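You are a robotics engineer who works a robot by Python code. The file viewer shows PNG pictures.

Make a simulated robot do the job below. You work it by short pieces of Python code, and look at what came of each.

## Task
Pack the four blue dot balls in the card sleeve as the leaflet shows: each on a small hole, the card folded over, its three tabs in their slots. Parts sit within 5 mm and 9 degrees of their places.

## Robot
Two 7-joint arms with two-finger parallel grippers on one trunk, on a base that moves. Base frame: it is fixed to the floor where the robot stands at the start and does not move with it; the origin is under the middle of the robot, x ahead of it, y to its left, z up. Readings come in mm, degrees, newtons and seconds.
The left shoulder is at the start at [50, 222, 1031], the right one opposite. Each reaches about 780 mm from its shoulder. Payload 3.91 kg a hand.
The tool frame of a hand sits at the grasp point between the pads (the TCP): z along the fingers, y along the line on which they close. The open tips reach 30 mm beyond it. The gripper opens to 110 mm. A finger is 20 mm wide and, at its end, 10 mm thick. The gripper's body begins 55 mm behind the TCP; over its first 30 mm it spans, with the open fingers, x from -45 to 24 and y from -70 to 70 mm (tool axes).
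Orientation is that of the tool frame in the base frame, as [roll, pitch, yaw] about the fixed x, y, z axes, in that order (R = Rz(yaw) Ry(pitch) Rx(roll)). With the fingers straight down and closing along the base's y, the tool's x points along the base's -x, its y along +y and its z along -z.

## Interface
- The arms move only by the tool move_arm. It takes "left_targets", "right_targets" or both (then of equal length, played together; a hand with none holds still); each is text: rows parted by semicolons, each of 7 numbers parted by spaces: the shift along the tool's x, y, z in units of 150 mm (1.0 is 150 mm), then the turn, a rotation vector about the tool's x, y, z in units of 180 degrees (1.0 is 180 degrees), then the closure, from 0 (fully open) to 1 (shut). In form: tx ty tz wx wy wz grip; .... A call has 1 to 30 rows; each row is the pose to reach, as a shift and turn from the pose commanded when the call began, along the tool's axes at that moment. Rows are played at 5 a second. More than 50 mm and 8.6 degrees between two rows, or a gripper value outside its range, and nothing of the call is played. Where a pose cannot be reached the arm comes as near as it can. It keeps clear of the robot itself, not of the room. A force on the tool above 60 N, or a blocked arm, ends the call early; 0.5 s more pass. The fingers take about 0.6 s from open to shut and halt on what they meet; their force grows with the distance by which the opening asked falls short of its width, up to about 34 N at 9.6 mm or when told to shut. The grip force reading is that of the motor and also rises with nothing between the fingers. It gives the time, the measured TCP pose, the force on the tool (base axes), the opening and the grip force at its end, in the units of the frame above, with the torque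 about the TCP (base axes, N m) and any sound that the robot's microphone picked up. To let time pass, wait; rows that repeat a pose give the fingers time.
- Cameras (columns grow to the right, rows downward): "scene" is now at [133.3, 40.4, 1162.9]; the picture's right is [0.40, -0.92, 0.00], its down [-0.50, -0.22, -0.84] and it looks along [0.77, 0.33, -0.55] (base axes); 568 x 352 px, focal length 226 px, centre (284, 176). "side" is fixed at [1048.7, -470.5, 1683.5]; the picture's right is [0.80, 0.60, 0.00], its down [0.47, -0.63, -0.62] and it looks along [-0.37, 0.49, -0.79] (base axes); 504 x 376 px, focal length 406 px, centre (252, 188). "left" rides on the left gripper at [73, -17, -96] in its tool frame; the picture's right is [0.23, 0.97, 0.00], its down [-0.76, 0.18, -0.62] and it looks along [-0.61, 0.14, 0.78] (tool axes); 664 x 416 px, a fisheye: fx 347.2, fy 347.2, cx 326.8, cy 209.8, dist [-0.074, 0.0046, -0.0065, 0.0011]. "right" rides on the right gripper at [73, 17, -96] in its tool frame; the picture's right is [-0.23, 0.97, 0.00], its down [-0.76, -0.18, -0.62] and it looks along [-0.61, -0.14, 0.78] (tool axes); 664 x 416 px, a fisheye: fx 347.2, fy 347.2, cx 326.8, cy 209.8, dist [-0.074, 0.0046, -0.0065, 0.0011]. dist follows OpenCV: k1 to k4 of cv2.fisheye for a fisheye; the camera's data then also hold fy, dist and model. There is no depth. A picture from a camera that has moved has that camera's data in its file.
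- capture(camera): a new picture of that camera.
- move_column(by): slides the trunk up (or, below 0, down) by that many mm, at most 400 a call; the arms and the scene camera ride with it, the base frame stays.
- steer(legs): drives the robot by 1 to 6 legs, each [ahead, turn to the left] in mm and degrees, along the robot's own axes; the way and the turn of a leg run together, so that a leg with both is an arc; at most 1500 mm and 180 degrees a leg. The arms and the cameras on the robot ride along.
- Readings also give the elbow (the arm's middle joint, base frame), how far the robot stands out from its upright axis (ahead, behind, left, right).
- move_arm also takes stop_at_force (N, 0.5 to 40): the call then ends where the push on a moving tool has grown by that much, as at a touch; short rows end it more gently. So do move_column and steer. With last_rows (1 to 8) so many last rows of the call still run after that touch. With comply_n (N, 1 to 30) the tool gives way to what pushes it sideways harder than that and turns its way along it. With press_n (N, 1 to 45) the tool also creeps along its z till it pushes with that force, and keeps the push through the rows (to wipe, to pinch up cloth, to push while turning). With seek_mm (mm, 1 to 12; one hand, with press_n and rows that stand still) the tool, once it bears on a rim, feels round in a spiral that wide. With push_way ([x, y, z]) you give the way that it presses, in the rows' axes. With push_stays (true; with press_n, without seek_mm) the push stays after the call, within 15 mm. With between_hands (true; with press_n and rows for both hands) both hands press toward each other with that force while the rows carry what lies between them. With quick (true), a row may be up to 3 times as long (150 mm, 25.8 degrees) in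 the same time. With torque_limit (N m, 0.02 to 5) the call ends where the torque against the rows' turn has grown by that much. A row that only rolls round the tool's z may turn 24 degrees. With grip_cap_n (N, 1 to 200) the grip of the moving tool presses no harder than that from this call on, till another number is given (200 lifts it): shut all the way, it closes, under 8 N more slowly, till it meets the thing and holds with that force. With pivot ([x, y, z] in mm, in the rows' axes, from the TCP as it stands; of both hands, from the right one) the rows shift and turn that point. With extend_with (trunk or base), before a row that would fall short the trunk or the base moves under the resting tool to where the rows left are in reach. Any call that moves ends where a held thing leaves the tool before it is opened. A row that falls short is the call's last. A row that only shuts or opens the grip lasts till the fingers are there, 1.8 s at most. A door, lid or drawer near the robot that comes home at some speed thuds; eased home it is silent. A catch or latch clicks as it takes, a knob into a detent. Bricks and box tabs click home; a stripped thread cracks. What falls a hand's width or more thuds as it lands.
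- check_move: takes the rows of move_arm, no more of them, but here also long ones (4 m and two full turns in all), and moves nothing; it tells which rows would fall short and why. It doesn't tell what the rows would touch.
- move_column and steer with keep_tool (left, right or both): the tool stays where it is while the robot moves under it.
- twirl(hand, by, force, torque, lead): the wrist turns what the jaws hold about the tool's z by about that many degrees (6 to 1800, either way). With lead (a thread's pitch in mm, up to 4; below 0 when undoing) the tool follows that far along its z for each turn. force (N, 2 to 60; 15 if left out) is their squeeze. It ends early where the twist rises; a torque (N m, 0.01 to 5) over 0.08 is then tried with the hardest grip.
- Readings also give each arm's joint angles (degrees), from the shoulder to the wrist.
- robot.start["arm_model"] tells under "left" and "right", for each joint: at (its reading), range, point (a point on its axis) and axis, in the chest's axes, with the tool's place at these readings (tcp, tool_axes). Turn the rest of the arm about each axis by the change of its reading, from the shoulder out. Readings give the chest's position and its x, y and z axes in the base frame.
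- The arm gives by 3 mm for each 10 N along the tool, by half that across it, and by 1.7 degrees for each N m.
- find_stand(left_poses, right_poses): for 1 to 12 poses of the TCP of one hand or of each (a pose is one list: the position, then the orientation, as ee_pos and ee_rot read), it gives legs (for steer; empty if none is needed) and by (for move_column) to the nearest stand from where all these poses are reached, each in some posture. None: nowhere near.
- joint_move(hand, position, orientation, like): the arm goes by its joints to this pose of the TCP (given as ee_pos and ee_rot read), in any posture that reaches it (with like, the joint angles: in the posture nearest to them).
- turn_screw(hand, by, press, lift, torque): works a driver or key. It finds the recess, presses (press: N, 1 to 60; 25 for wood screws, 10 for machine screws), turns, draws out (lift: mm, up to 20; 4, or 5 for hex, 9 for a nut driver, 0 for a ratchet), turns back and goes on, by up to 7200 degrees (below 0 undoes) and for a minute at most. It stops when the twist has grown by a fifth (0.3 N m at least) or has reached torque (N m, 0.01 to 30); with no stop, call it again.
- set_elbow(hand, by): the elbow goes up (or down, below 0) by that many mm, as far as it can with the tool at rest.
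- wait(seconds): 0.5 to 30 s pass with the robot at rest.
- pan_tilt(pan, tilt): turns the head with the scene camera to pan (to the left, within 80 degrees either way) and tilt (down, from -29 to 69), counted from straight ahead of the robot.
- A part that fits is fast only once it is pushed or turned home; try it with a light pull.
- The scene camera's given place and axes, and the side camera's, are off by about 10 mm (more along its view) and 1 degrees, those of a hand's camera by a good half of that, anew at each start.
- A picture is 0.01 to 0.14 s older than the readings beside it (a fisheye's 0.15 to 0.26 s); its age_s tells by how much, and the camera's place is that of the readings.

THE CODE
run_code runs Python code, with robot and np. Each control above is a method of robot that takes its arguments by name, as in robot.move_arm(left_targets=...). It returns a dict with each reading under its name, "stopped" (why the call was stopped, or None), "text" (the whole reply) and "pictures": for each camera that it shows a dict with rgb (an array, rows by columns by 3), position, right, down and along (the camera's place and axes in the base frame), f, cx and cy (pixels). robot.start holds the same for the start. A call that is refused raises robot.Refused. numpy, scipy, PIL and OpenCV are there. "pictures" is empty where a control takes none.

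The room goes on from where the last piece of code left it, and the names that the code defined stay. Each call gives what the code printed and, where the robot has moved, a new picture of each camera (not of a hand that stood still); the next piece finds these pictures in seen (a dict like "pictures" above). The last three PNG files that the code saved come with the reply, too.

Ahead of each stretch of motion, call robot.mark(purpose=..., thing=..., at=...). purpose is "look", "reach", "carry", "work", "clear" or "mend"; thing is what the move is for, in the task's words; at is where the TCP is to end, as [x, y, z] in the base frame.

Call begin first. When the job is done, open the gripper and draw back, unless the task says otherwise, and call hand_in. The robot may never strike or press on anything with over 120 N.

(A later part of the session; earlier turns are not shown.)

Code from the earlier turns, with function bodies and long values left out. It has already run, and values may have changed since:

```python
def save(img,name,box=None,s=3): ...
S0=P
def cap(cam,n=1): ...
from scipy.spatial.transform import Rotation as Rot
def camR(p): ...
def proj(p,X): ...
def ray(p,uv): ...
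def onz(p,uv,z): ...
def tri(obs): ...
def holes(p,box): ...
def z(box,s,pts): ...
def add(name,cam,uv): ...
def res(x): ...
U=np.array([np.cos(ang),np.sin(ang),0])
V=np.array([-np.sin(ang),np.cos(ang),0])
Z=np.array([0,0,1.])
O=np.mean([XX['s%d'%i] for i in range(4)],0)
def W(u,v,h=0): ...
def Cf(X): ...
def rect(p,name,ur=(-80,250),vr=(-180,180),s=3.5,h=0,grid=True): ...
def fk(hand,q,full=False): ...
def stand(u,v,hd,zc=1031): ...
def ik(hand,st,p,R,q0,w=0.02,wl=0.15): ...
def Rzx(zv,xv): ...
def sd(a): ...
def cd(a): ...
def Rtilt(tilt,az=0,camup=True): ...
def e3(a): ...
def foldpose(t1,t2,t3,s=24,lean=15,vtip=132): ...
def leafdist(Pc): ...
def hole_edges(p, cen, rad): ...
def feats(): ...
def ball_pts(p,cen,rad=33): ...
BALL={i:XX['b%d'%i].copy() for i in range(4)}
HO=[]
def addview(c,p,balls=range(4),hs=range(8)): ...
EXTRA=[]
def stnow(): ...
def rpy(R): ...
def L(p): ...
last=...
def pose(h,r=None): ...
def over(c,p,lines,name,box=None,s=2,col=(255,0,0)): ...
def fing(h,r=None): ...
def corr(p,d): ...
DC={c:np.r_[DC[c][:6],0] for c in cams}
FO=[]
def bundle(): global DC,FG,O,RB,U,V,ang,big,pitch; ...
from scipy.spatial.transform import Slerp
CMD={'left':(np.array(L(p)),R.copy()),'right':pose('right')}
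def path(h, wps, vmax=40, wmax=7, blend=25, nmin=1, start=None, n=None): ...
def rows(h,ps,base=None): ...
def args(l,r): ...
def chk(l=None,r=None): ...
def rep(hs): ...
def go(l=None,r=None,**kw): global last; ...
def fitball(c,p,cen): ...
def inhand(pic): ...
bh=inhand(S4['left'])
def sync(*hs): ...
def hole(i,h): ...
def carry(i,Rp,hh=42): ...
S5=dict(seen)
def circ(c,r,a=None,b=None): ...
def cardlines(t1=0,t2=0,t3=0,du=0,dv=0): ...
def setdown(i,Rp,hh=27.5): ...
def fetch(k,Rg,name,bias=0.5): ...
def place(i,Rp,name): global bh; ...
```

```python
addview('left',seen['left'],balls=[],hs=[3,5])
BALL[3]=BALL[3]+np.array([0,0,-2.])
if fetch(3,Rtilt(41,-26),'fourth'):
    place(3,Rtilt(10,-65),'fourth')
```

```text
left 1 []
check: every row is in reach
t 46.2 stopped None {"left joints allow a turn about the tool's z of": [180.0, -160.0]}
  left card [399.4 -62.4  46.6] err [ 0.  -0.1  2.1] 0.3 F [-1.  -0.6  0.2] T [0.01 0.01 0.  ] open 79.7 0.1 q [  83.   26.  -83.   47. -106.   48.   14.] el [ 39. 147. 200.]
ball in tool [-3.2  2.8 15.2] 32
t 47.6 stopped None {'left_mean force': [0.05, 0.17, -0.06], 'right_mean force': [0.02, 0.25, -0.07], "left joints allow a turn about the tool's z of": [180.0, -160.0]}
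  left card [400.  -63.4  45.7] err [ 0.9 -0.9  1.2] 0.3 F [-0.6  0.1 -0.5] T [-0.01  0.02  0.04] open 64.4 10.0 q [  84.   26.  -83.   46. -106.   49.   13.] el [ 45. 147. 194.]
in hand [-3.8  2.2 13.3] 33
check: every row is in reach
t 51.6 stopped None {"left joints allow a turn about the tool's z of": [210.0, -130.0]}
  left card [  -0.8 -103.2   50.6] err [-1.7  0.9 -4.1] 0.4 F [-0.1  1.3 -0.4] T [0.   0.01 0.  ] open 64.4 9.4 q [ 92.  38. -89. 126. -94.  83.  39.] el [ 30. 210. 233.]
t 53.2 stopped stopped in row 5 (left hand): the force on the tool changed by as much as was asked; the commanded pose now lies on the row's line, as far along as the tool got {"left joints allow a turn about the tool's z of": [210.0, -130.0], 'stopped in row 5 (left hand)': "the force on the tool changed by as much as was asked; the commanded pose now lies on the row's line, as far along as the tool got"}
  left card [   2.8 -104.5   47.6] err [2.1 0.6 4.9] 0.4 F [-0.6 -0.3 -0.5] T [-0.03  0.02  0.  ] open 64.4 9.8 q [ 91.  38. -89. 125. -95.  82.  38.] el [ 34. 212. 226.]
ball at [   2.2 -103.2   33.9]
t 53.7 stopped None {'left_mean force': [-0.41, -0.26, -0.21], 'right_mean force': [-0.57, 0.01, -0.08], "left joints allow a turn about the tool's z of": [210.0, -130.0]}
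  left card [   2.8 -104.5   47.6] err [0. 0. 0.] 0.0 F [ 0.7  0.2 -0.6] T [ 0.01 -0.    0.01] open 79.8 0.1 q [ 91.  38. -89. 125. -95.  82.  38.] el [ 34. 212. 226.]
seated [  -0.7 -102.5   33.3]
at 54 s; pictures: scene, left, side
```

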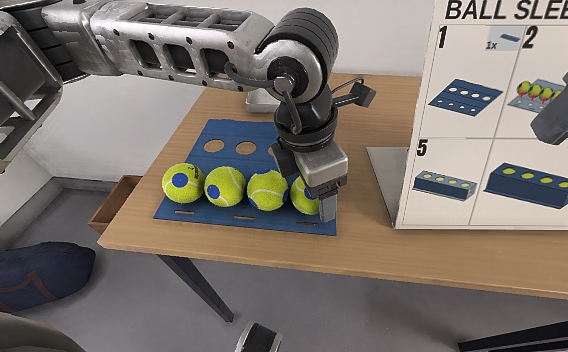

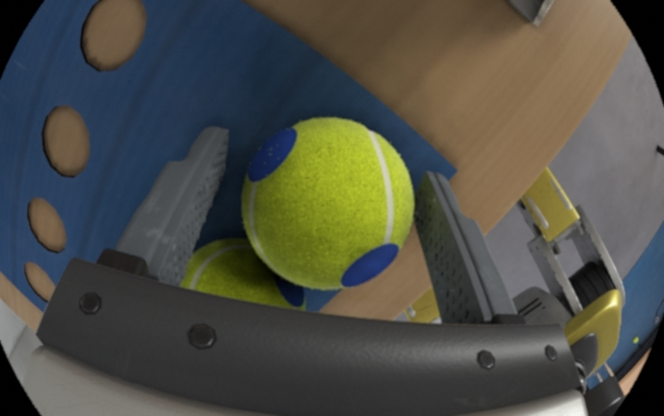

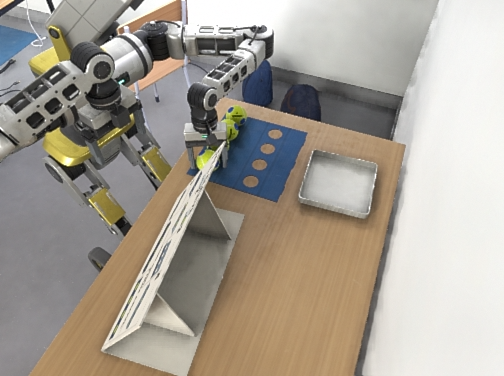

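```python
addview('left',seen['left'],balls=[],hs=[6,7])
print(pose('left')[0]+110*Z)
robot.mark(purpose="clear",thing="fourth blue dot ball",at=L(pose('left')[0]+110*Z))
last=robot.move_column(by=110); print(last['stopped'],last['chest position'],Cf(last['left_ee_pos']).round(1))
if not last['stopped']:
    robot.mark(purpose="reach",thing="card sleeve",at=L(W(132,0,28)))
    last=robot.steer(legs=[[-12,18]])
    last=robot.pan_tilt(pan=9,tilt=52)
    sync('left','right'); rep(['left','right']); print(Cf(last['chest position']),last['robot x, y, heading'])
```

```text
left 1 []
[486.4  79.6 961.3]
None [132.4, -0.8, 1139.4] [   1.8 -105.3  155.9]
t 58.5 stopped None {}
  left card [-23.3  15.  156.6] err [0. 0. 0.] 0.0 F [-0.7 -0.1  0.6] T [-0.01 -0.02  0.03] open 79.8 0.0 q [ 91.  38. -89. 125. -95.  82.  38.] el [-99. 320. 339.]
  right card [ -68.6 -196.7  365.6] err [0. 0. 0.] 0.0 F [-0.5  0.  -0.4] T [-0.01  0.    0.01] open 110.1 0.1 q [125.  41. -82. 116. -52. 104. -98.] el [-106. -473.  473.]
[-372.49821993  -83.12827095  336.00288656] [118.5, -4.7, 19.0]
at 59 s; pictures: scene, right, left, side
```

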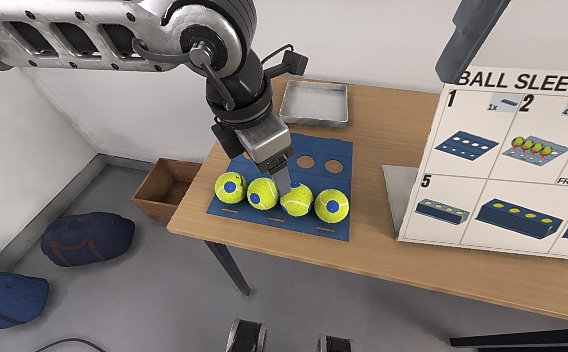

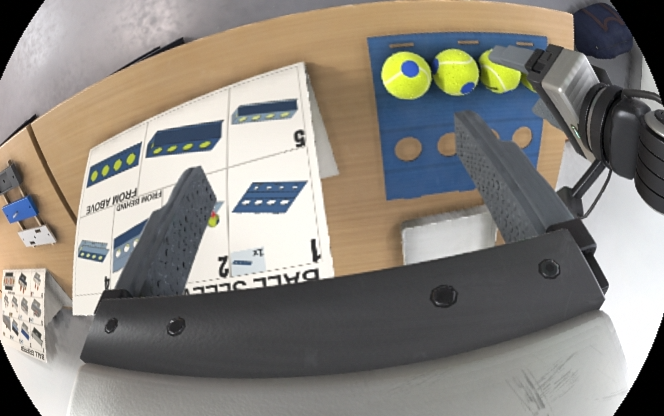

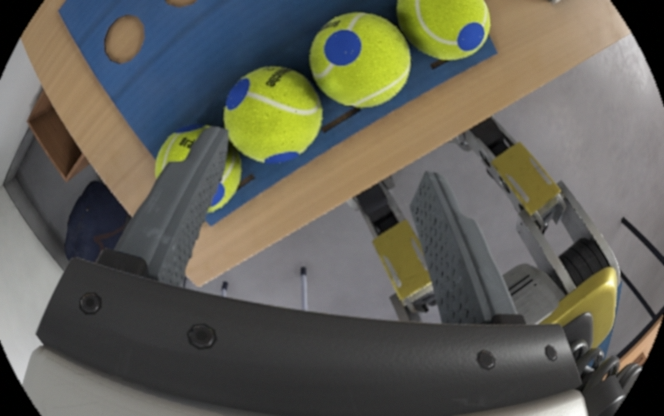

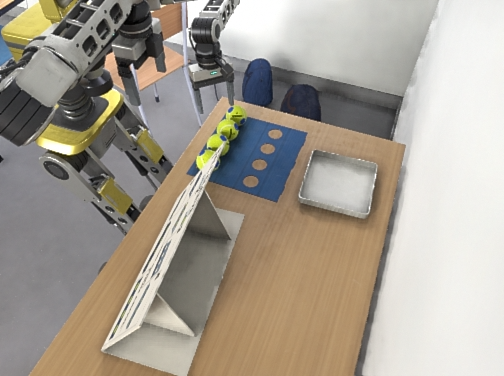

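```python
S6=dict(seen)
addview('right',S6['right'],balls=[],hs=[4,7]); addview('scene',S6['scene'],balls=[],hs=[6,7]); addview('left',S6['left'],balls=[],hs=[4]); bundle()
save(S6['right']['rgb'][::-1,::-1].copy(),'a.png',(664-340,416-320,664-70,416-55),4)
pf,Rf=foldpose(40,0,0); pre=pf-55*Rf[:,2]
mid=Slerp([0,1],Rot.from_matrix([CMD['left'][1],Rf]))(0.62).as_matrix()
lpre=path('left',[(W(75,185,150),mid,50),(pre,Rf,34)],vmax=38)
print(len(lpre)); q=np.array(last['left_joint angles'])
for p,R,o in lpre[::3]+[lpre[-1]]:
    q,e,el=ik('left',stnow(),p,R,q); print(Cf(p).round(),Cf(p+R@[73,-17,-96]).round(),q.round(),round(e,1))
TS=[(40,0,0),(50,10,5),(62,22,10),(74,38,18),(82,55,28),(87,70,45),(89,80,65),(90,85,82),(90,90,90)]
for t in TS:
    p,R=foldpose(*t); q,e,el=ik('left',stnow(),p,R,q); print(t,q.round(),round(e,1),Cf(el).round())
chk(lpre[::2]+[lpre[-1]]+[(*foldpose(*t),34) for t in TS])
Rr=Rtilt(0,0,False)
rpre=path('right',[(W(105,-15,200),Rr,70),(W(132,0,75),Rr,58)],n=len(lpre))
def liftpose(t,h0=-3,v=0,u0=132):
    Q=Rot.from_rotvec(-np.radians(t)*V).as_matrix(); c=W(36,v,-1.5)
    return c+Q@(W(u0,v,h0+30)-c),Q@Rr
q=np.array(last['right_joint angles'])
rest=[(*liftpose(t),58) for t in (0,10,20,30,40)]
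for p,R,o in rpre[::3]+rest:
    q,e,el=ik('right',stnow(),p,R,q); print(Cf(p).round(),q.round(),round(e,1),Cf(el).round(),round(leafdist(Cf(np.linspace(el,p-190*R[:,2],10)))))
chk(None,rpre[::2]+rest)
```

```text
right 1 []
scene 2 []
left 0 []
O [454.6 179.9 803.5] ang 15.67 pitch 68.99 big 131.6 RB 32.19 FG [ 9.7  2.1 30.4] rms 1.19 [-0.5  3.9  0.3  2.1 -0.8  0.1 -1.5 -0.6 -1.1 -2.   0.6 -1.2  1.2  1.8 -0.1  2.2 -0.3  1.4  0.5  2.7 -3.4  0.6]
[[-1.59  4.17 22.42  0.12 -0.05 -0.24 -0.42]
 [ 0.72 -1.77 -0.73 -0.52 -0.2   0.25 -0.18]
 [-0.8   0.3   3.53 -0.64 -0.62 -0.14  0.11]
 [ 2.4   2.76 -1.57  0.44  0.22  0.15  0.22]]
[[318.1  14.   36.2]
 [322.3 -72.2  37.2]
 [403.   18.4  36.4]
 [407.8 -66.2  36.8]] [[757.  279.4 839.7]
 [784.4 197.5 840.7]
 [837.6 306.5 839.9]
 [865.1 226.4 840.3]]
26
[-21.  17. 157.] [ 26. -11. 265.] [ 91.  39. -90. 126. -96.  82.  37.] 0.0
[ -3.  49. 155.] [  8.  12. 271.] [  91.   48.  -93.  133. -112.   76.   25.] 0.1
[ 17.  83. 154.] [-13.  45. 266.] [  88.   61.  -97.  139. -130.   64.   10.] 0.1
[ 36. 118. 153.] [-31.  87. 249.] [  77.   74.  -93.  138. -146.   44.   -7.] 0.1
[ 56. 152. 151.] [-40. 136. 224.] [  32.   80.  -52.  129. -148.   19.  -32.] 0.2
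[ 76. 184. 148.] [-38. 188. 190.] [  52.   81.  -80.  115. -146.  -13.  -49.] 0.1
[ 97. 195. 128.] [-22. 223. 137.] [  70.   72. -105.   95. -146.  -41.  -62.] 0.0
[117. 204. 106.] [ 10. 257.  85.] [  73.   57. -117.   70. -145.  -69.  -72.] 0.0
[137. 213.  87.] [ 50. 285.  40.] [  66.   38. -118.   33. -144.  -97.  -76.] 0.1
[139. 214.  85.] [ 55. 288.  36.] [  64.   35. -117.   26. -145. -101.  -75.] 0.1
(40, 0, 0) [  69.   37. -119.   41. -144.  -89.  -79.] 0.0 [-114.  316.  239.]
(50, 10, 5) [  74.   42. -122.   52. -144.  -92. -106.] 0.0 [-125.  339.  261.]
(62, 22, 10) [  80.   47. -129.   64. -147.  -95. -138.] 0.0 [-138.  359.  286.]
(74, 38, 18) [  77.   55. -120.   73. -163.  -93. -172.] 0.2 [-170.  383.  285.]
(82, 55, 28) [  71.   54. -112.   70. -164.  -99. -172.] 111.6 [-171.  380.  268.]
(87, 70, 45) [  55.   45.  -92.   51. -164. -115. -172.] 221.0 [-161.  346.  208.]
(89, 80, 65) [  43.   45.  -70.   53. -164. -115. -172.] 309.7 [-189.  346.  177.]
(90, 85, 82) [  14.   33.  -20.   68. -164. -115. -172.] 366.8 [-265.  302.   96.]
(90, 90, 90) [   6.    2.   18.   84. -164. -115. -172.] 389.5 [-285.  158.   43.]
check: left hand would fall short: row 16, 17 (row 16: joint 3, 6 at its end (1 is at the shoulder); short by 11.0 mm and 105.0 degrees; another posture of the arm reaches the last pose; with extend_with the robot looks for a place from which the rows are in reach)
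[ -66. -196.  364.] [ 137.   41.  -97.  116.  -48.   96. -104.] 0.0 [-135. -473.  509.] 345
[ -44. -173.  343.] [ 133.   36.  -99.  113.  -51.   92. -104.] 0.0 [-115. -452.  508.] 318
[ -11. -138.  311.] [ 128.   28. -102.  107.  -56.   88. -104.] 0.0 [ -87. -416.  501.] 280
[  22. -102.  279.] [ 123.   21. -104.   99.  -60.   84. -105.] 0.0 [ -63. -378.  488.] 247
[ 56. -67. 247.] [ 118.   13. -106.   89.  -62.   82. -108.] 0.0 [ -44. -336.  469.] 218
[ 89. -32. 215.] [ 112.    4. -108.   76.  -64.   81. -111.] 0.0 [ -31. -292.  443.] 194
[111. -12. 171.] [ 106.   -1. -110.   66.  -66.   78. -115.] 0.0 [ -24. -262.  411.] 166
[123.  -5. 115.] [  97.   -4. -110.   60.  -73.   76. -116.] 0.0 [ -18. -248.  368.] 133
[131.  -0.  78.] [  89.   -5. -105.   54.  -82.   77. -118.] 0.0 [ -18. -240.  328.] 115
[132.   0.  27.] [  80.   -7. -101.   49.  -91.   77. -120.] 0.0 [ -24. -233.  284.] 104
[126.  -0.  43.] [  84.   -2. -103.   65. -100.   73. -106.] 0.0 [ -17. -257.  301.] 107
[116.  -0.  58.] [  87.    0. -106.   77. -110.   72.  -93.] 0.0 [ -14. -270.  317.] 118
[105.   0.  71.] [  90.    1. -109.   87. -121.   74.  -81.] 0.0 [ -13. -273.  327.] 132
[91.  0. 82.] [  91.   -0. -112.   95. -131.   79.  -70.] 0.0 [ -13. -268.  333.] 143
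check: right hand would fall short: row 16, 17, 18 (row 16: the arm would meet the other arm; short by 4.0 mm and 3.0 degrees; the last pose is in reach with the trunk moved by -300.0 mm; with extend_with the robot looks for a place from which the rows are in reach)
at 59 s; pictures: scene, side, a.png
```

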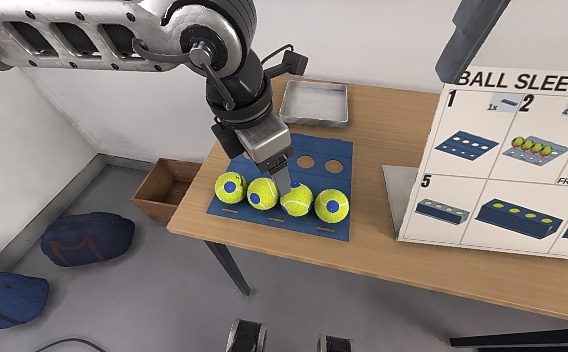

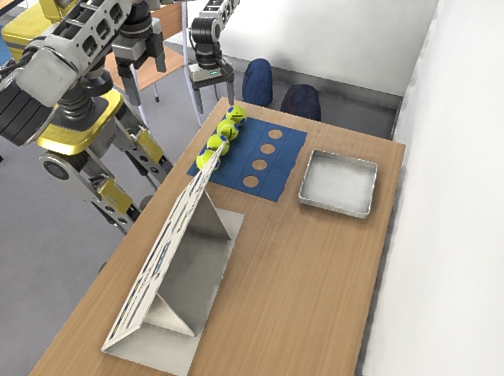

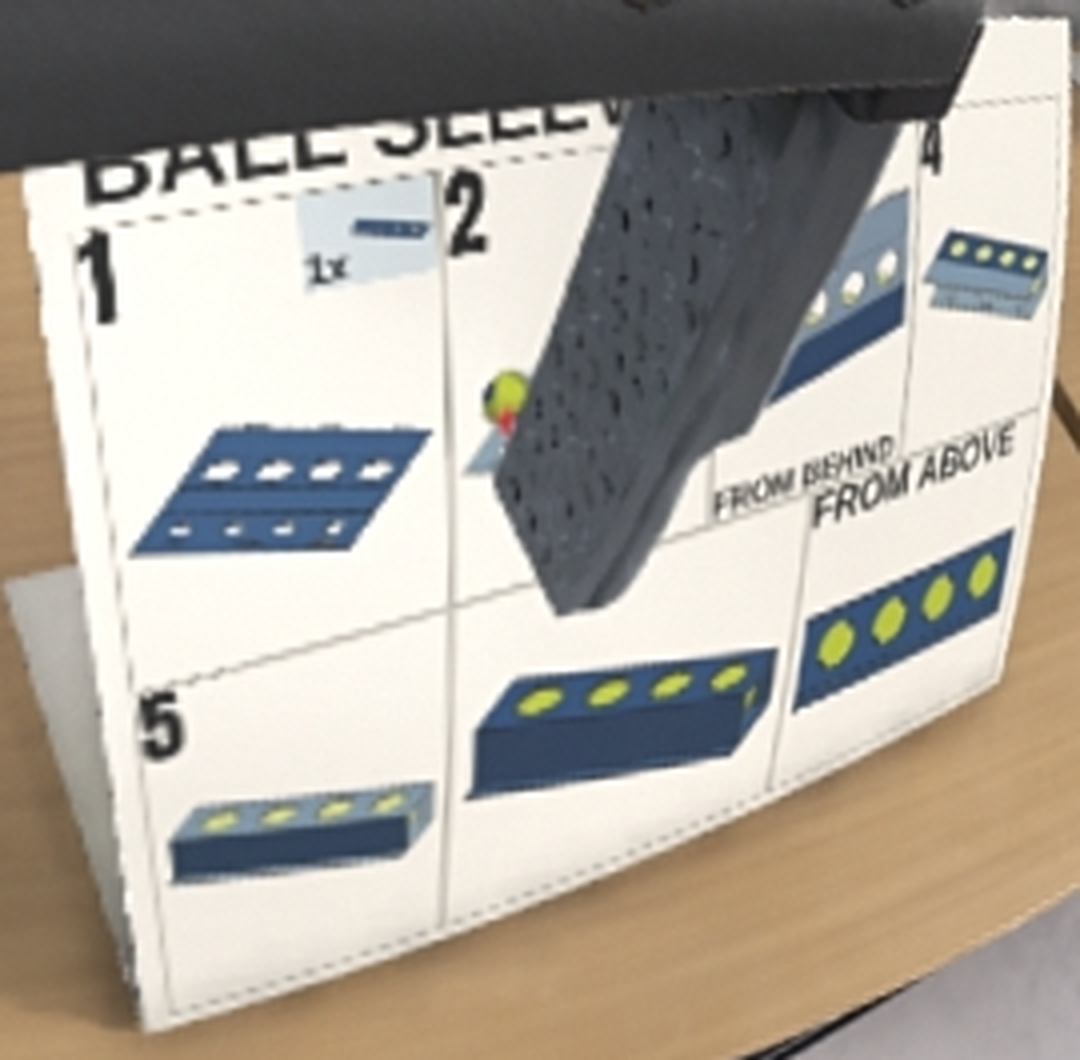

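```python
pf,Rf=foldpose(45,0,0); pre=pf-48*Rf[:,2]
q1,e,el=ik('left',stnow(),pre,Rf,np.array([55,42,-80,45,5,90,120.])); print(q1.round(),e,Cf(el).round())
q0=np.array(last['left_joint angles']); c,Rc=stnow(); wp=[]
for t in np.linspace(0,1,7):
    a,b=fk('left',q0+(q1-q0)*t); p=Rc@a+c; R=Rc@b
    wp.append((p,R,80-46*t)); print(Cf(p).round(),Cf(p+R@[73,-17,-96]).round(),Cf(p-190*R[:,2]).round())
wp=wp[1:-1]+[(pre,Rf,34)]
lpre=path('left',wp,vmax=42,wmax=7.8); print(len(lpre))
rpre=path('right',[(W(105,-15,200),Rr,70),(W(132,0,75),Rr,58)],n=len(lpre))
TS=[(45,0,0),(54,10,5),(64,22,10),(74,38,18),(82,55,28),(87,70,45),(89,80,65),(90,85,82),(90,90,90)]
a=lpre[::2]+[lpre[-1]]; b=rpre[::2]+[rpre[-1]]
chk(a+[(*foldpose(*t),34) for t in TS])
chk(a,b+[(*liftpose(t),58) for t in (0,15,30,45)])
```

```text
[ 54.  40. -78.  35.   4.  94. 108.] 0.00659668264952807 [-147.  328.  200.]
[-23.  14. 158.] [ 28. -14. 266.] [-46.  39. 345.]
[-13.  26. 137.] [ 80.  37. 215.] [ 26.  64. 319.]
[ -0.  33. 127.] [101.  92. 160.] [ 86. 108. 278.]
[ 24.  46. 124.] [ 99. 141. 113.] [127. 168. 227.]
[ 61.  74. 120.] [ 86. 186.  78.] [144. 238. 170.]
[102. 127. 111.] [ 70. 230.  54.] [134. 314. 112.]
[132. 207.  95.] [ 53. 281.  39.] [ 97. 391.  60.]
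27
check: left hand would fall short: row 13, 17 (row 13: joint 6 at its end (1 is at the shoulder); short by 45.0 mm and 318.0 degrees; another posture of the arm reaches the last pose; with extend_with the robot looks for a place from which the rows are in reach)
check: left hand would fall short: row 13 (row 13: joint 6 at its end (1 is at the shoulder); short by 45.0 mm and 318.0 degrees; another posture of the arm reaches the last pose; with extend_with the robot looks for a place from which the rows are in reach)
at 59 s; pictures: scene, side
```

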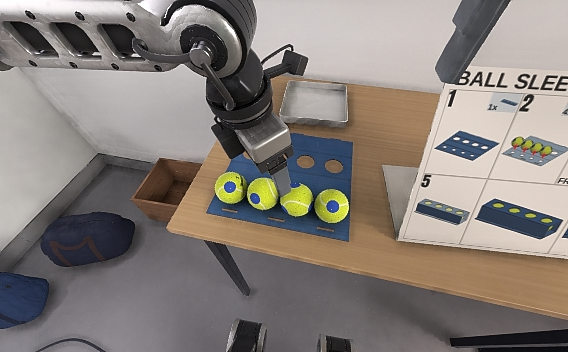

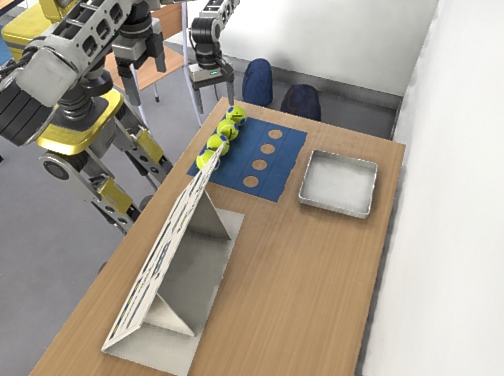

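```python
def rows(h,ps,base=None):
    p0,R0=base or CMD[h]; out=[]; prev=np.zeros(3)
    for p,R,o in ps:
        rv=Rot.from_matrix(R0.T@R).as_rotvec(); n=np.linalg.norm(rv)
        if n>1e-6:
            alt=rv*(1-2*np.pi/n)
            if np.linalg.norm(alt-prev)<np.linalg.norm(rv-prev): rv=alt
        prev=rv
        out.append(" ".join("%.5f"%x for x in np.r_[R0.T@(p-p0)/150,rv/np.pi,np.clip(1-o/110,0,1)]))
    return "; ".join(out)
pos=[(-2,48,156),(22,80,152),(48,112,145),(75,143,133),(103,175,116)]
wp2=[(W(*a),w[1],w[2]) for a,w in zip(pos,wp[:-1])]+[wp[-1]]
lpre=path('left',wp2,vmax=42,wmax=7.8); print(len(lpre))
rpre=path('right',[(W(105,-15,200),Rr,70),(W(132,0,75),Rr,58)],n=len(lpre))
q=np.array(last['left_joint angles'])
for (p,R,o),(pr,_,_) in list(zip(lpre,rpre))[::2]:
    q,e,el=ik('left',stnow(),p,R,q); print(Cf(p).round(),Cf(p-190*R[:,2]).round(),q.round(),round(e,1),'R',Cf(pr).round())
a=lpre[::2]+[lpre[-1]]; b=rpre[::2]+[rpre[-1]]
chk(lpre,rpre)
chk(a+[(*foldpose(*t),34) for t in TS])
chk(a,b+[(*liftpose(t),58) for t in (0,15,30,45)])
```

```text
27
[-22.  16. 157.] [-41.  41. 344.] [ 91.  39. -89. 124. -93.  82.  38.] 0.0 R [ -66. -196.  364.]
[-13.  30. 156.] [ -7.  57. 344.] [ 90.  40. -88. 118. -85.  84.  41.] 0.0 R [ -55. -184.  354.]
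[ -4.  45. 156.] [ 29.  81. 340.] [ 88.  41. -87. 110. -77.  86.  44.] 0.0 R [ -35. -163.  334.]
[  6.  59. 155.] [ 65. 108. 329.] [ 87.  42. -87. 102. -69.  88.  48.] 0.0 R [ -14. -141.  314.]
[ 17.  73. 153.] [ 96. 139. 313.] [ 85.  42. -87.  93. -61.  91.  52.] 0.0 R [   8. -118.  294.]
[ 28.  88. 150.] [122. 174. 292.] [ 82.  43. -87.  85. -54.  94.  56.] 0.0 R [ 29. -95. 273.]
[ 40. 102. 147.] [142. 210. 266.] [ 82.  42. -90.  76. -45.  95.  60.] 0.0 R [ 50. -73. 253.]
[ 52. 117. 143.] [154. 247. 238.] [ 83.  42. -98.  67. -33.  96.  63.] 0.0 R [ 72. -50. 232.]
[ 65. 132. 137.] [159. 282. 206.] [  84.   40. -108.   59.  -18.   98.   66.] 0.0 R [ 92. -29. 211.]
[ 79. 147. 131.] [156. 315. 173.] [  82.   39. -113.   51.   -6.  100.   71.] 0.1 R [107. -15. 183.]
[ 93. 163. 122.] [146. 345. 139.] [  76.   39. -110.   44.    1.  102.   80.] 0.1 R [116.  -9. 148.]
[107. 180. 113.] [130. 368. 107.] [  68.   40. -102.   39.    6.  101.   91.] 0.1 R [124.  -4. 112.]
[123. 198. 101.] [109. 385.  74.] [ 62.  40. -94.  35.  11.  98. 100.] 0.1 R [130.  -1.  85.]
[132. 207.  95.] [ 97. 391.  60.] [ 59.  40. -93.  35.  15.  95. 104.] 0.0 R [132.  -0.  75.]
check: every row is in reach
check: every row is in reach
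check: every row is in reach
at 59 s; pictures: scene, side
```

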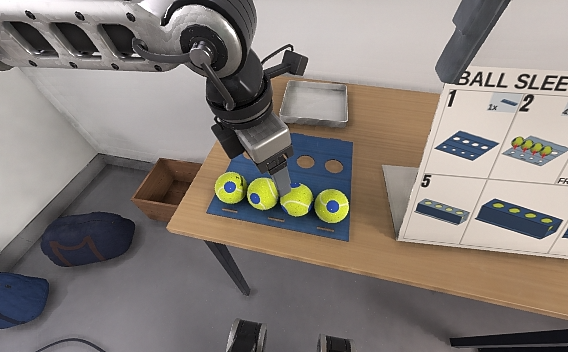

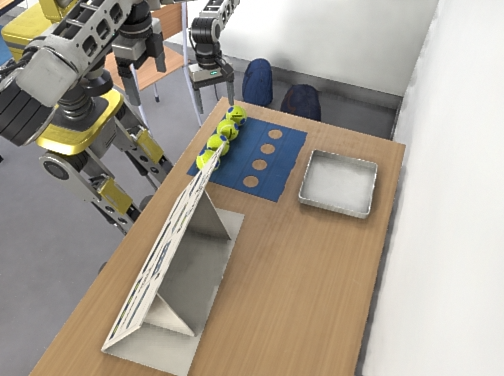

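```python
robot.mark(purpose="reach",thing="card sleeve",at=L(W(132,0,28)))
go(lpre,rpre)
pr=cap('right'); over('right',pr,cardlines()+fing('right'),'a.png',None,2)
```

```text
t 64.4 stopped None {"left joints allow a turn about the tool's z of": [290.0, -70.0], "right joints allow a turn about the tool's z of": [290.0, -50.0]}
  left card [132.  205.5  93.1] err [ 0.4 -1.8 -1.4] 0.3 F [-0.3  0.2  0.1] T [0.01 0.01 0.03] open 33.8 0.0 q [ 54.  40. -77.  36.   3.  94. 108.] el [-148.  327.  196.]
  right card [130.9  -3.   73.3] err [-0.3 -3.2 -1.7] 0.1 F [-0.1  0.  -0.2] T [ 0.03 -0.03  0.  ] open 59.8 0.0 q [  88.   -5. -104.   55.  -83.   78. -117.] el [ -19. -243.  323.]
at 64 s; pictures: scene, right, left, side, a.png
```

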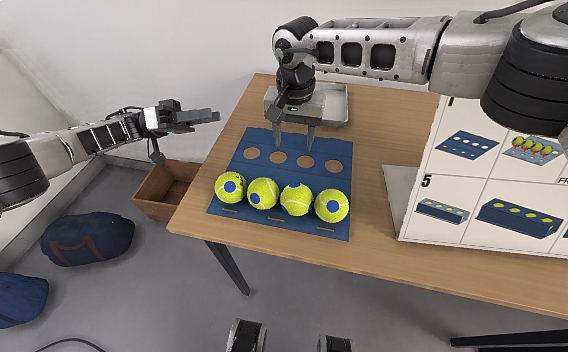

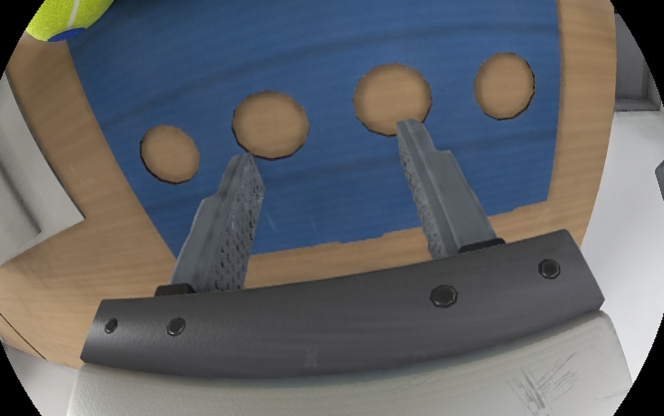

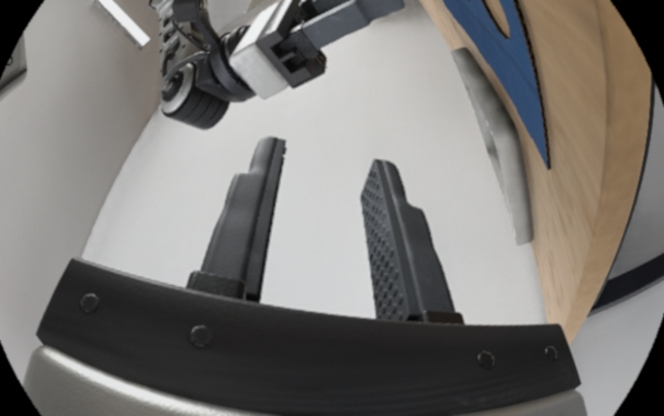

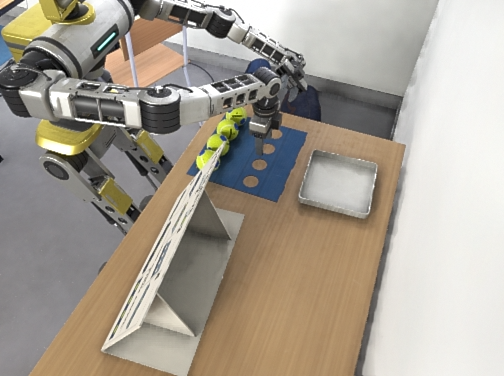

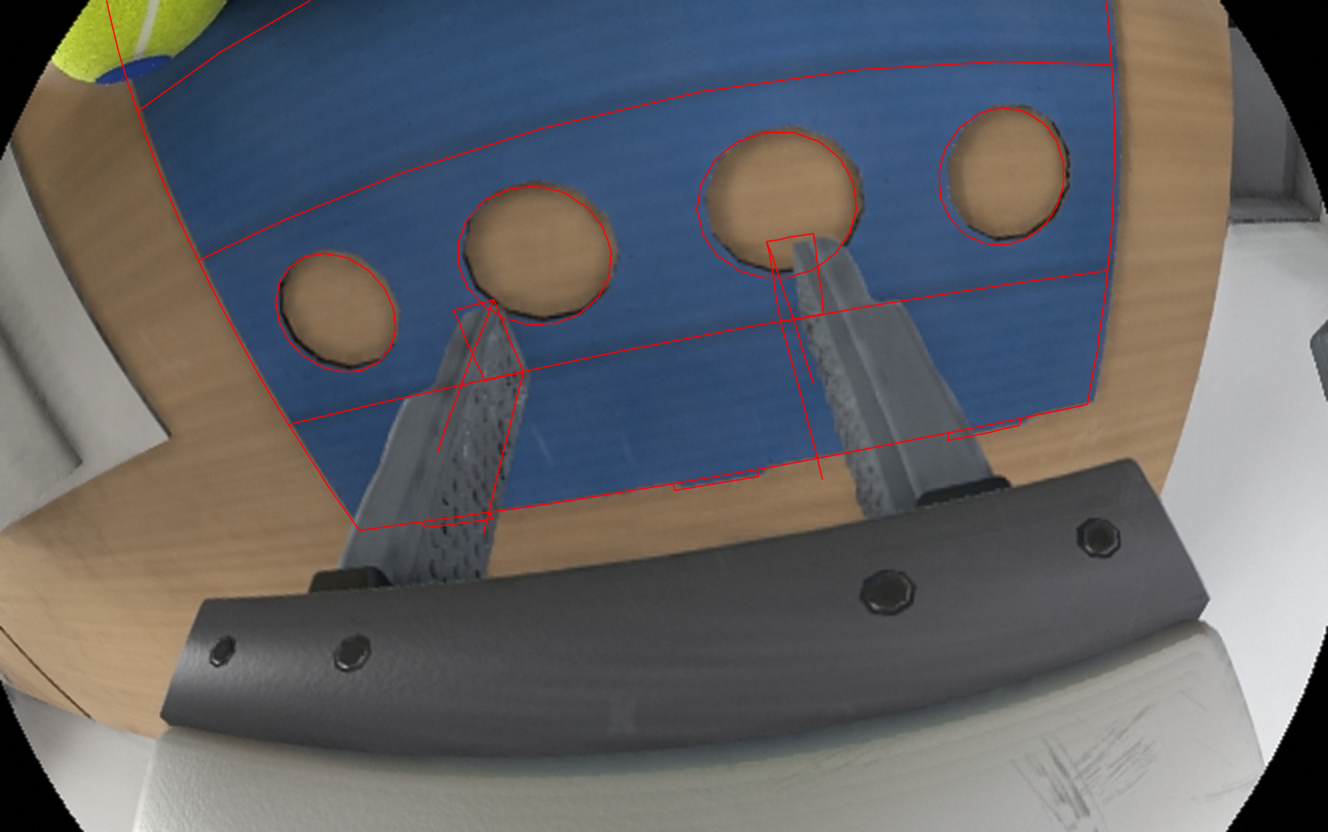

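```python
S7=dict(seen); R7=last
save(S7['right']['rgb'],'a.png',(200,50,460,230),5)
save(S7['left']['rgb'],'b.png',(220,110,440,260),5)
EXTRA.clear()
addview('right',S7['right'],balls=[],hs=[4,7]); addview('scene',S7['scene'],balls=[],hs=[4,5,6,7])
```

```text
right 2 []
scene 4 []
at 64 s; pictures: a.png, b.png
```

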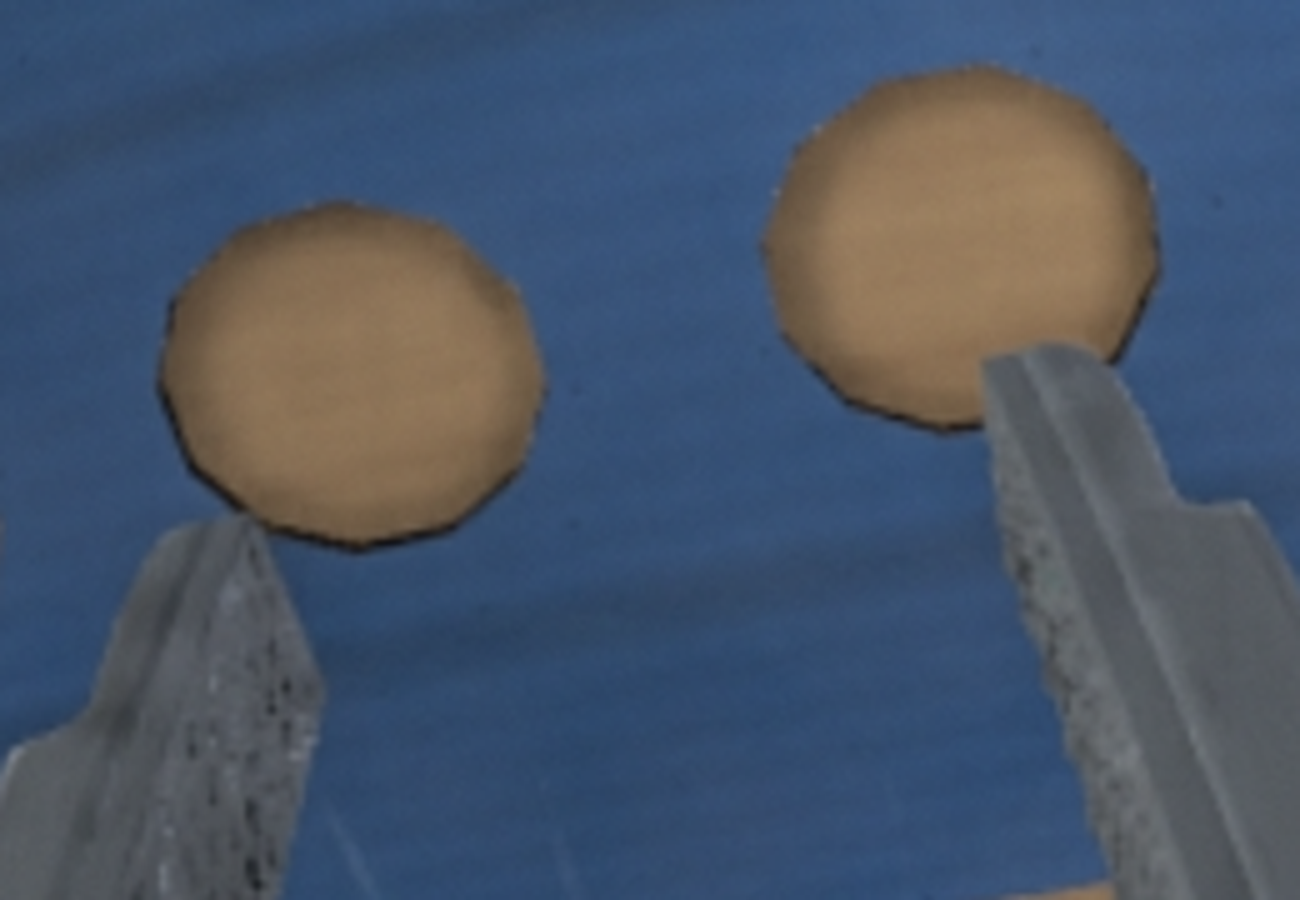

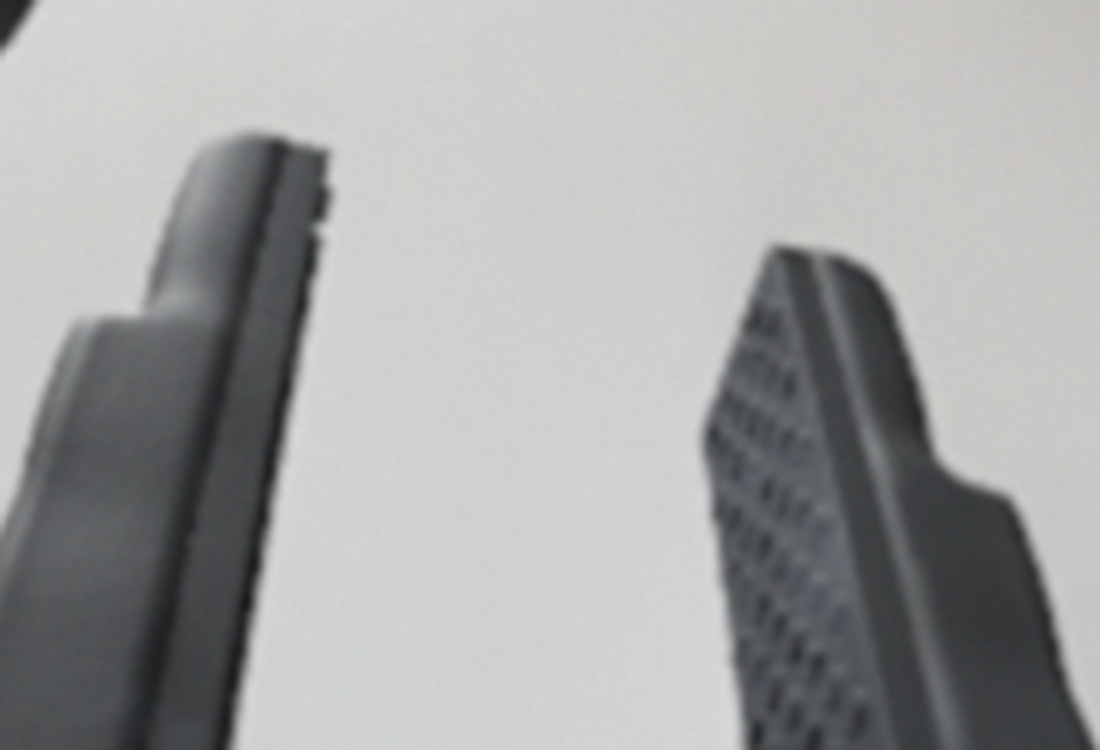

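```python
for (sx,sy),uv in zip([(1,-1),(-1,-1),(1,1)],z((200,50),5,[(253,514),(328,690),(981,360)])): FO.append(('right',S7['right'],'right',R7,sx,sy,np.array(uv)))
for (sx,sy),uv in zip([(1,-1),(1,1),(-1,1)],z((220,110),5,[(332,149),(774,243),(700,432)])): FO.append(('left',S7['left'],'left',R7,sx,sy,np.array(uv)))
q=corr(S7['right'],DC['right'])
for i,pts in [(6,[(158,378),(546,378),(342,200),(362,551)]),(5,[(762,245),(1162,262),(980,64),(945,435)])]:
    X=onz(q,z((200,50),5,pts),O[2]); print(Cf(X).round(1)); HO.append(('right',S7['right'],i,proj(q,X.mean(0))[0]))
EXTRA.append(lambda o,B,rb:[])
bundle()
over('right',S7['right'],cardlines()+fing('right'),'a.png',None,2)
print(Cf(last['right_ee_pos']))
```

```text
[[124.2 -53.2   0. ]
 [135.8 -10.7   0. ]
 [109.6 -26.3   0. ]
 [152.2 -37.4   0. ]]
[[125.4  15.5   0. ]
 [135.2  58.7   0. ]
 [109.3  41.9   0. ]
 [152.3  31.3   0. ]]
O [455.  180.  801.8] ang 15.74 pitch 69.08 big 131.4 RB 32.13 FG [ 9.2  1.4 29.2] rms 1.22 [  0.7  10.7   1.6   5.8   0.4   6.8   0.7   3.2   5.4  -0.6   5.7  -1.5  10.8   4.1   8.6   1.6  -0.8  -0.3  -0.3   0.6  -0.5  -1.   -3.8  -1.8  -6.3  -4.1
  -4.1  -1.1  -6.3  -6.5  -4.1  -7.2  -0.6 -10. ]
[[-1.31  3.24 23.13  0.31 -0.03 -0.16 -0.36]
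 [ 0.92 -1.27 -0.38 -0.49 -0.2   0.25 -0.16]
 [-1.54 -0.65  4.22 -0.61 -0.72 -0.13  0.29]
 [-1.04  3.49 -0.01  0.23 -0.21  0.11  0.52]]
[[318.   13.8  36.1]
 [322.2 -72.5  37.4]
 [403.   18.2  36.3]
 [407.7 -66.5  36.6]] [[757.3 279.6 838. ]
 [784.8 197.7 839.3]
 [838.  306.9 838.2]
 [865.4 226.7 838.4]]
[130.44393776  -3.16124422  74.9583837 ]
at 64 s; pictures: a.png
```

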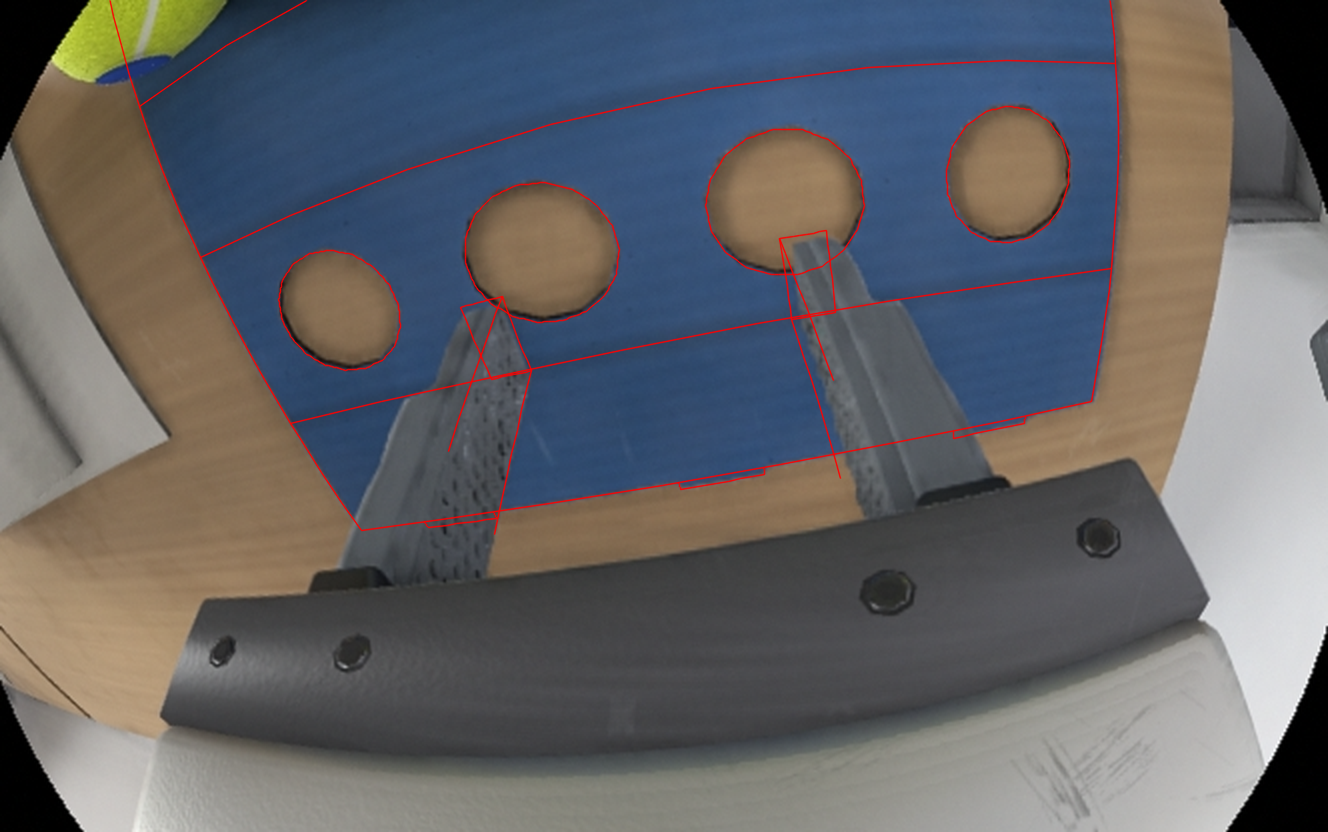

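```python
for c,p,h,rd,sx,sy,uv in FO:
    if c==h and (sx,sy)==(1,1):
        pp,R=pose(h,rd); print(c,rd['t'],(R.T@(p['position']-pp)).round(1),(R.T@p['along']).round(4),(R.T@p['right']).round(4))
for k in range(3):
    r=robot.capture(camera='left'); p=r['pictures']['left']; print(r.keys(), p['position'],p['along'])
print(last['text'])
for h in ('left','right'):
    for rd in (robot.start,FO[0][3],last):
        a,b=fk(h,rd[h+'_joint angles']); print(h,(np.array(rd['chest axes']).T@a+rd['chest position']-rd[h+'_ee_pos']).round(1))
```

```text
left 10.8 [ 74.6 -17.3 -94.7] [-0.6046  0.1399  0.7842] [0.2255 0.9742 0.0001]
right 0.0 [ 74.4  15.2 -95.5] [-0.6067 -0.1414  0.7822] [-0.2276  0.9738 -0.0004]
right 64.4 [ 73.7  18.7 -97.5] [-0.607  -0.1407  0.7822] [-0.2289  0.9735 -0.0025]
left 64.4 [ 72.5 -15.7 -96.7] [-0.6086  0.1424  0.7806] [ 0.2266  0.9739 -0.001 ]
dict_keys(['stopped', 'text', 'taken', 'pictures']) [430.4 464.2 840.7] [ 0.7969 -0.3966  0.4558]
dict_keys(['stopped', 'text', 'taken', 'pictures']) [430.4 464.2 840.7] [ 0.7969 -0.3966  0.4558]
dict_keys(['stopped', 'text', 'taken', 'pictures']) [430.4 464.2 840.7] [ 0.7969 -0.3966  0.4558]
t: 64.4
left_ee_pos: [526.1, 413.5, 896.6]
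left_ee_rot: [-75.5, 42.8, -143.7]
left_contact_force: [-0.3, 0.1, 0.1]
left_wrist_torque: [0.01, 0.01, 0.03]
left_opening: 33.8
left_grip_force: 0.0
left_joint angles: [54.1, 40.4, -77.2, 35.6, 3.1, 93.9, 108.2]
left_elbow: [223.8, 455.3, 999.3]
right_ee_pos: [581.4, 212.4, 876.8]
right_ee_rot: [-179.9, 0.1, -164.3]
right_contact_force: [-0.1, 0.0, -0.2]
right_wrist_torque: [0.04, -0.02, 0.0]
right_opening: 59.8
right_grip_force: 0.0
right_joint angles: [88.5, -4.7, -103.8, 55.1, -83.4, 78.0, -117.4]
right_elbow: [501.8, -59.0, 1126.5]
left joints allow a turn about the tool's z of: [290.0, -70.0]
right joints allow a turn about the tool's z of: [290.0, -50.0]
trunk travel left (down, up): [-381.0, 102.0]
robot x, y, heading: [118.5, -4.7, 19.0]
stands out: [569.0, 293.0, 489.0, 293.0]
chest position: [119.8, -1.1, 1138.0]
chest axes: [[0.946, 0.3241, -0.0001], [-0.3241, 0.946, 0.0], [0.0, 0.0, 1.0]]
head pan, tilt: [9.1, 52.0]
left [ 0.1 -0.1 -0.1]
left [ 1.  -0.1 -0.2]
left [0.2 1.6 0.8]
right [-0.6 -0.3 -1.2]
right [-0.2  0.9 -0.5]
right [-0.2  1.2  0.8]
at 64 s; pictures: none, as the robot has not moved
```

```python
def mount(h):
    s=1 if h=='left' else -1
    al=np.array([-0.6066,s*0.1415,0.7823]); al/=np.linalg.norm(al); rt=np.array([s*0.2275,0.9738,0]); rt-=al*(rt@al); rt/=np.linalg.norm(rt)
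    return np.array([73.,-s*17,-96]),np.array([rt,np.cross(al,rt),al])
def tcpcam(h,pic=None):
    pic=pic or cap(h); t,M=mount(h); R=Rot.from_matrix(camR(pic).T@M).as_matrix()
    return pic['position']-R@t,R
def rdcam(h,pic,o):
    p,R=tcpcam(h,pic); return {h+'_ee_pos':p,h+'_ee_rot':rpy(R),h+'_opening':o}
FO=[(c,p,h,rdcam(h,p if c==h else S0[h],rd[h+'_opening']),sx,sy,uv) for c,p,h,rd,sx,sy,uv in FO]
bundle()
def sync(*hs):
    for h in hs: CMD[h]=tcpcam(h)
def fing2(h,pic=None): return fing(h,rdcam(h,pic,last[h+'_opening']))
sync('left','right'); print(Cf(CMD['right'][0]).round(1),Cf(CMD['left'][0]).round(1))
```

```text
O [455.  179.9 801.2] ang 15.76 pitch 69.16 big 131.5 RB 32.08 FG [ 9.6  0.8 28.5] rms 1.27 [-0.3  1.6  0.3  0.3 -0.2 -0.9 -1.4 -1.2 -1.7 -3.3  0.1 -1.7  2.   0.6  0.5  1.7  0.8 -1.2  0.3 -0.5  2.1 -1.   1.5 -2.   0.1 -0.7  1.8 -0.4 -0.5  0.7 -0.8
 -0.2  1.1  0.1]
[[-0.18  4.52 21.02  0.21  0.05 -0.21  0.24]
 [ 1.06 -0.85 -0.17 -0.48 -0.19  0.25 -0.16]
 [-0.93 -1.28  5.24 -0.58 -0.61 -0.07  0.17]
 [-0.51  2.89  0.26  0.32 -0.07  0.15  0.36]]
[[318.2  13.7  36.2]
 [322.4 -72.5  37.4]
 [403.   17.9  36.4]
 [407.9 -66.7  36.7]] [[757.5 279.4 837.4]
 [785.  197.6 838.5]
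 [838.  306.5 837.6]
 [865.7 226.4 837.9]]
[129.9  -1.2  77.1] [133.2 206.6  94.7]
at 64 s; pictures: none, as the robot has not moved
```

```python
go(None,path('right',[(W(131.5,0,40),Rr,56)],vmax=16))
go(None,[(W(131.5,0,h),Rr,56) for h in (37,34,32,30.5,29,27.5,26,24.5,23,21.5)],stop_at_force=4)
sync('right'); print(Cf(CMD['right'][0]).round(1),CMD['right'][0],rpy(CMD['right'][1]))
```

```text
t 65.6 stopped None {"right joints allow a turn about the tool's z of": [290.0, -50.0]}
  right card [131.6  -0.5  39.1] err [ 0.2 -0.5 -0.9] 0.5 F [-0.7  0.5 -0.5] T [-0.02  0.01  0.02] open 57.1 0.1 q [  84.   -7. -105.   50.  -85.   76. -120.] el [ -26. -231.  303.]
t 67.5 stopped stopped in row 7 (right hand): the force on the tool changed by as much as was asked; the commanded pose now lies on the row's line, as far along as the tool got {"right joints allow a turn about the tool's z of": [290.0, -50.0], 'stopped in row 7 (right hand)': "the force on the tool changed by as much as was asked; the commanded pose now lies on the row's line, as far along as the tool got"}
  right card [132.8   1.1  28. ] err [0.9 1.4 6.5] 0.4 F [-0.8  0.   1.1] T [0.03 0.   0.01] open 57.1 0.1 q [  83.   -8. -106.   48.  -85.   75. -120.] el [ -23. -228.  297.]
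[132.8  -0.5  29.5] [582.94443759 215.44530168 830.66966837] [-179.88362164961222, -0.36655711539385866, -164.44531728614172]
at 68 s; pictures: scene, right, side
```

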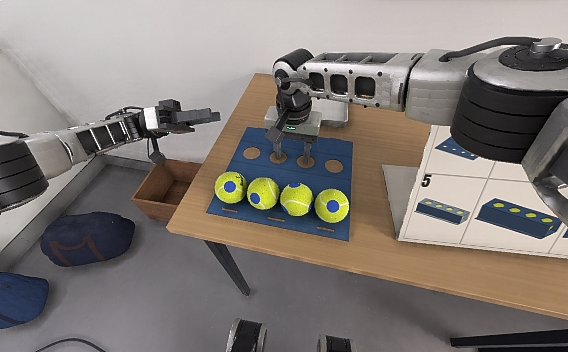

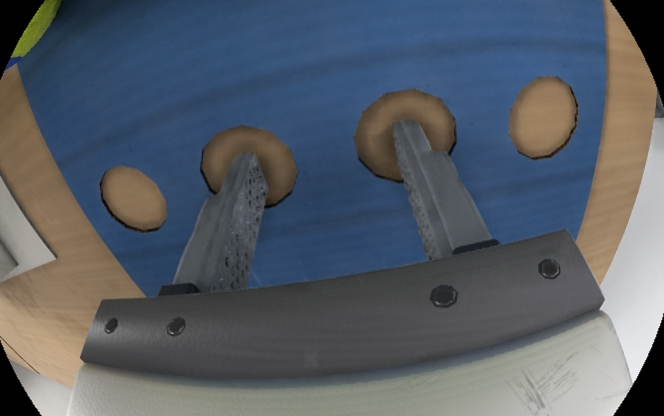

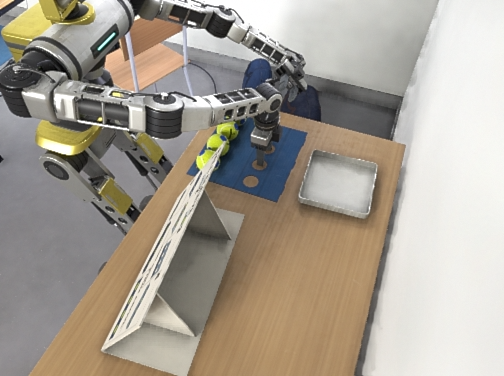

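```python
S8=dict(seen)
robot.mark(purpose="reach",thing="card sleeve",at=L(CMD['right'][0]))
go(None,[(*CMD['right'],57),(*CMD['right'],0),(*CMD['right'],0),(*CMD['right'],0)],grip_cap_n=13,press_n=2.5)
sync('right'); print(Cf(CMD['right'][0]).round(1),CMD['right'][0],rpy(CMD['right'][1]))
```

```text
t 70.0 stopped None {'left_mean force': [0.01, 0.06, -0.09], 'right_mean force': [-0.18, 0.01, 2.31], "right joints allow a turn about the tool's z of": [290.0, -50.0]}
  right card [133.1   0.8  27.9] err [-0.   1.4 -1.6] 0.3 F [ 0.1 -0.9  2.9] T [ 0.01 -0.01  0.05] open 29.9 11.2 q [  83.   -8. -106.   48.  -85.   74. -120.] el [ -27. -231.  294.]
[133.1   0.8  28.6] [582.91800312 216.74948782 829.79067438] [-179.99576290849774, -0.1655960268757561, -164.42024280911795]
at 70 s; pictures: scene, right, side
```

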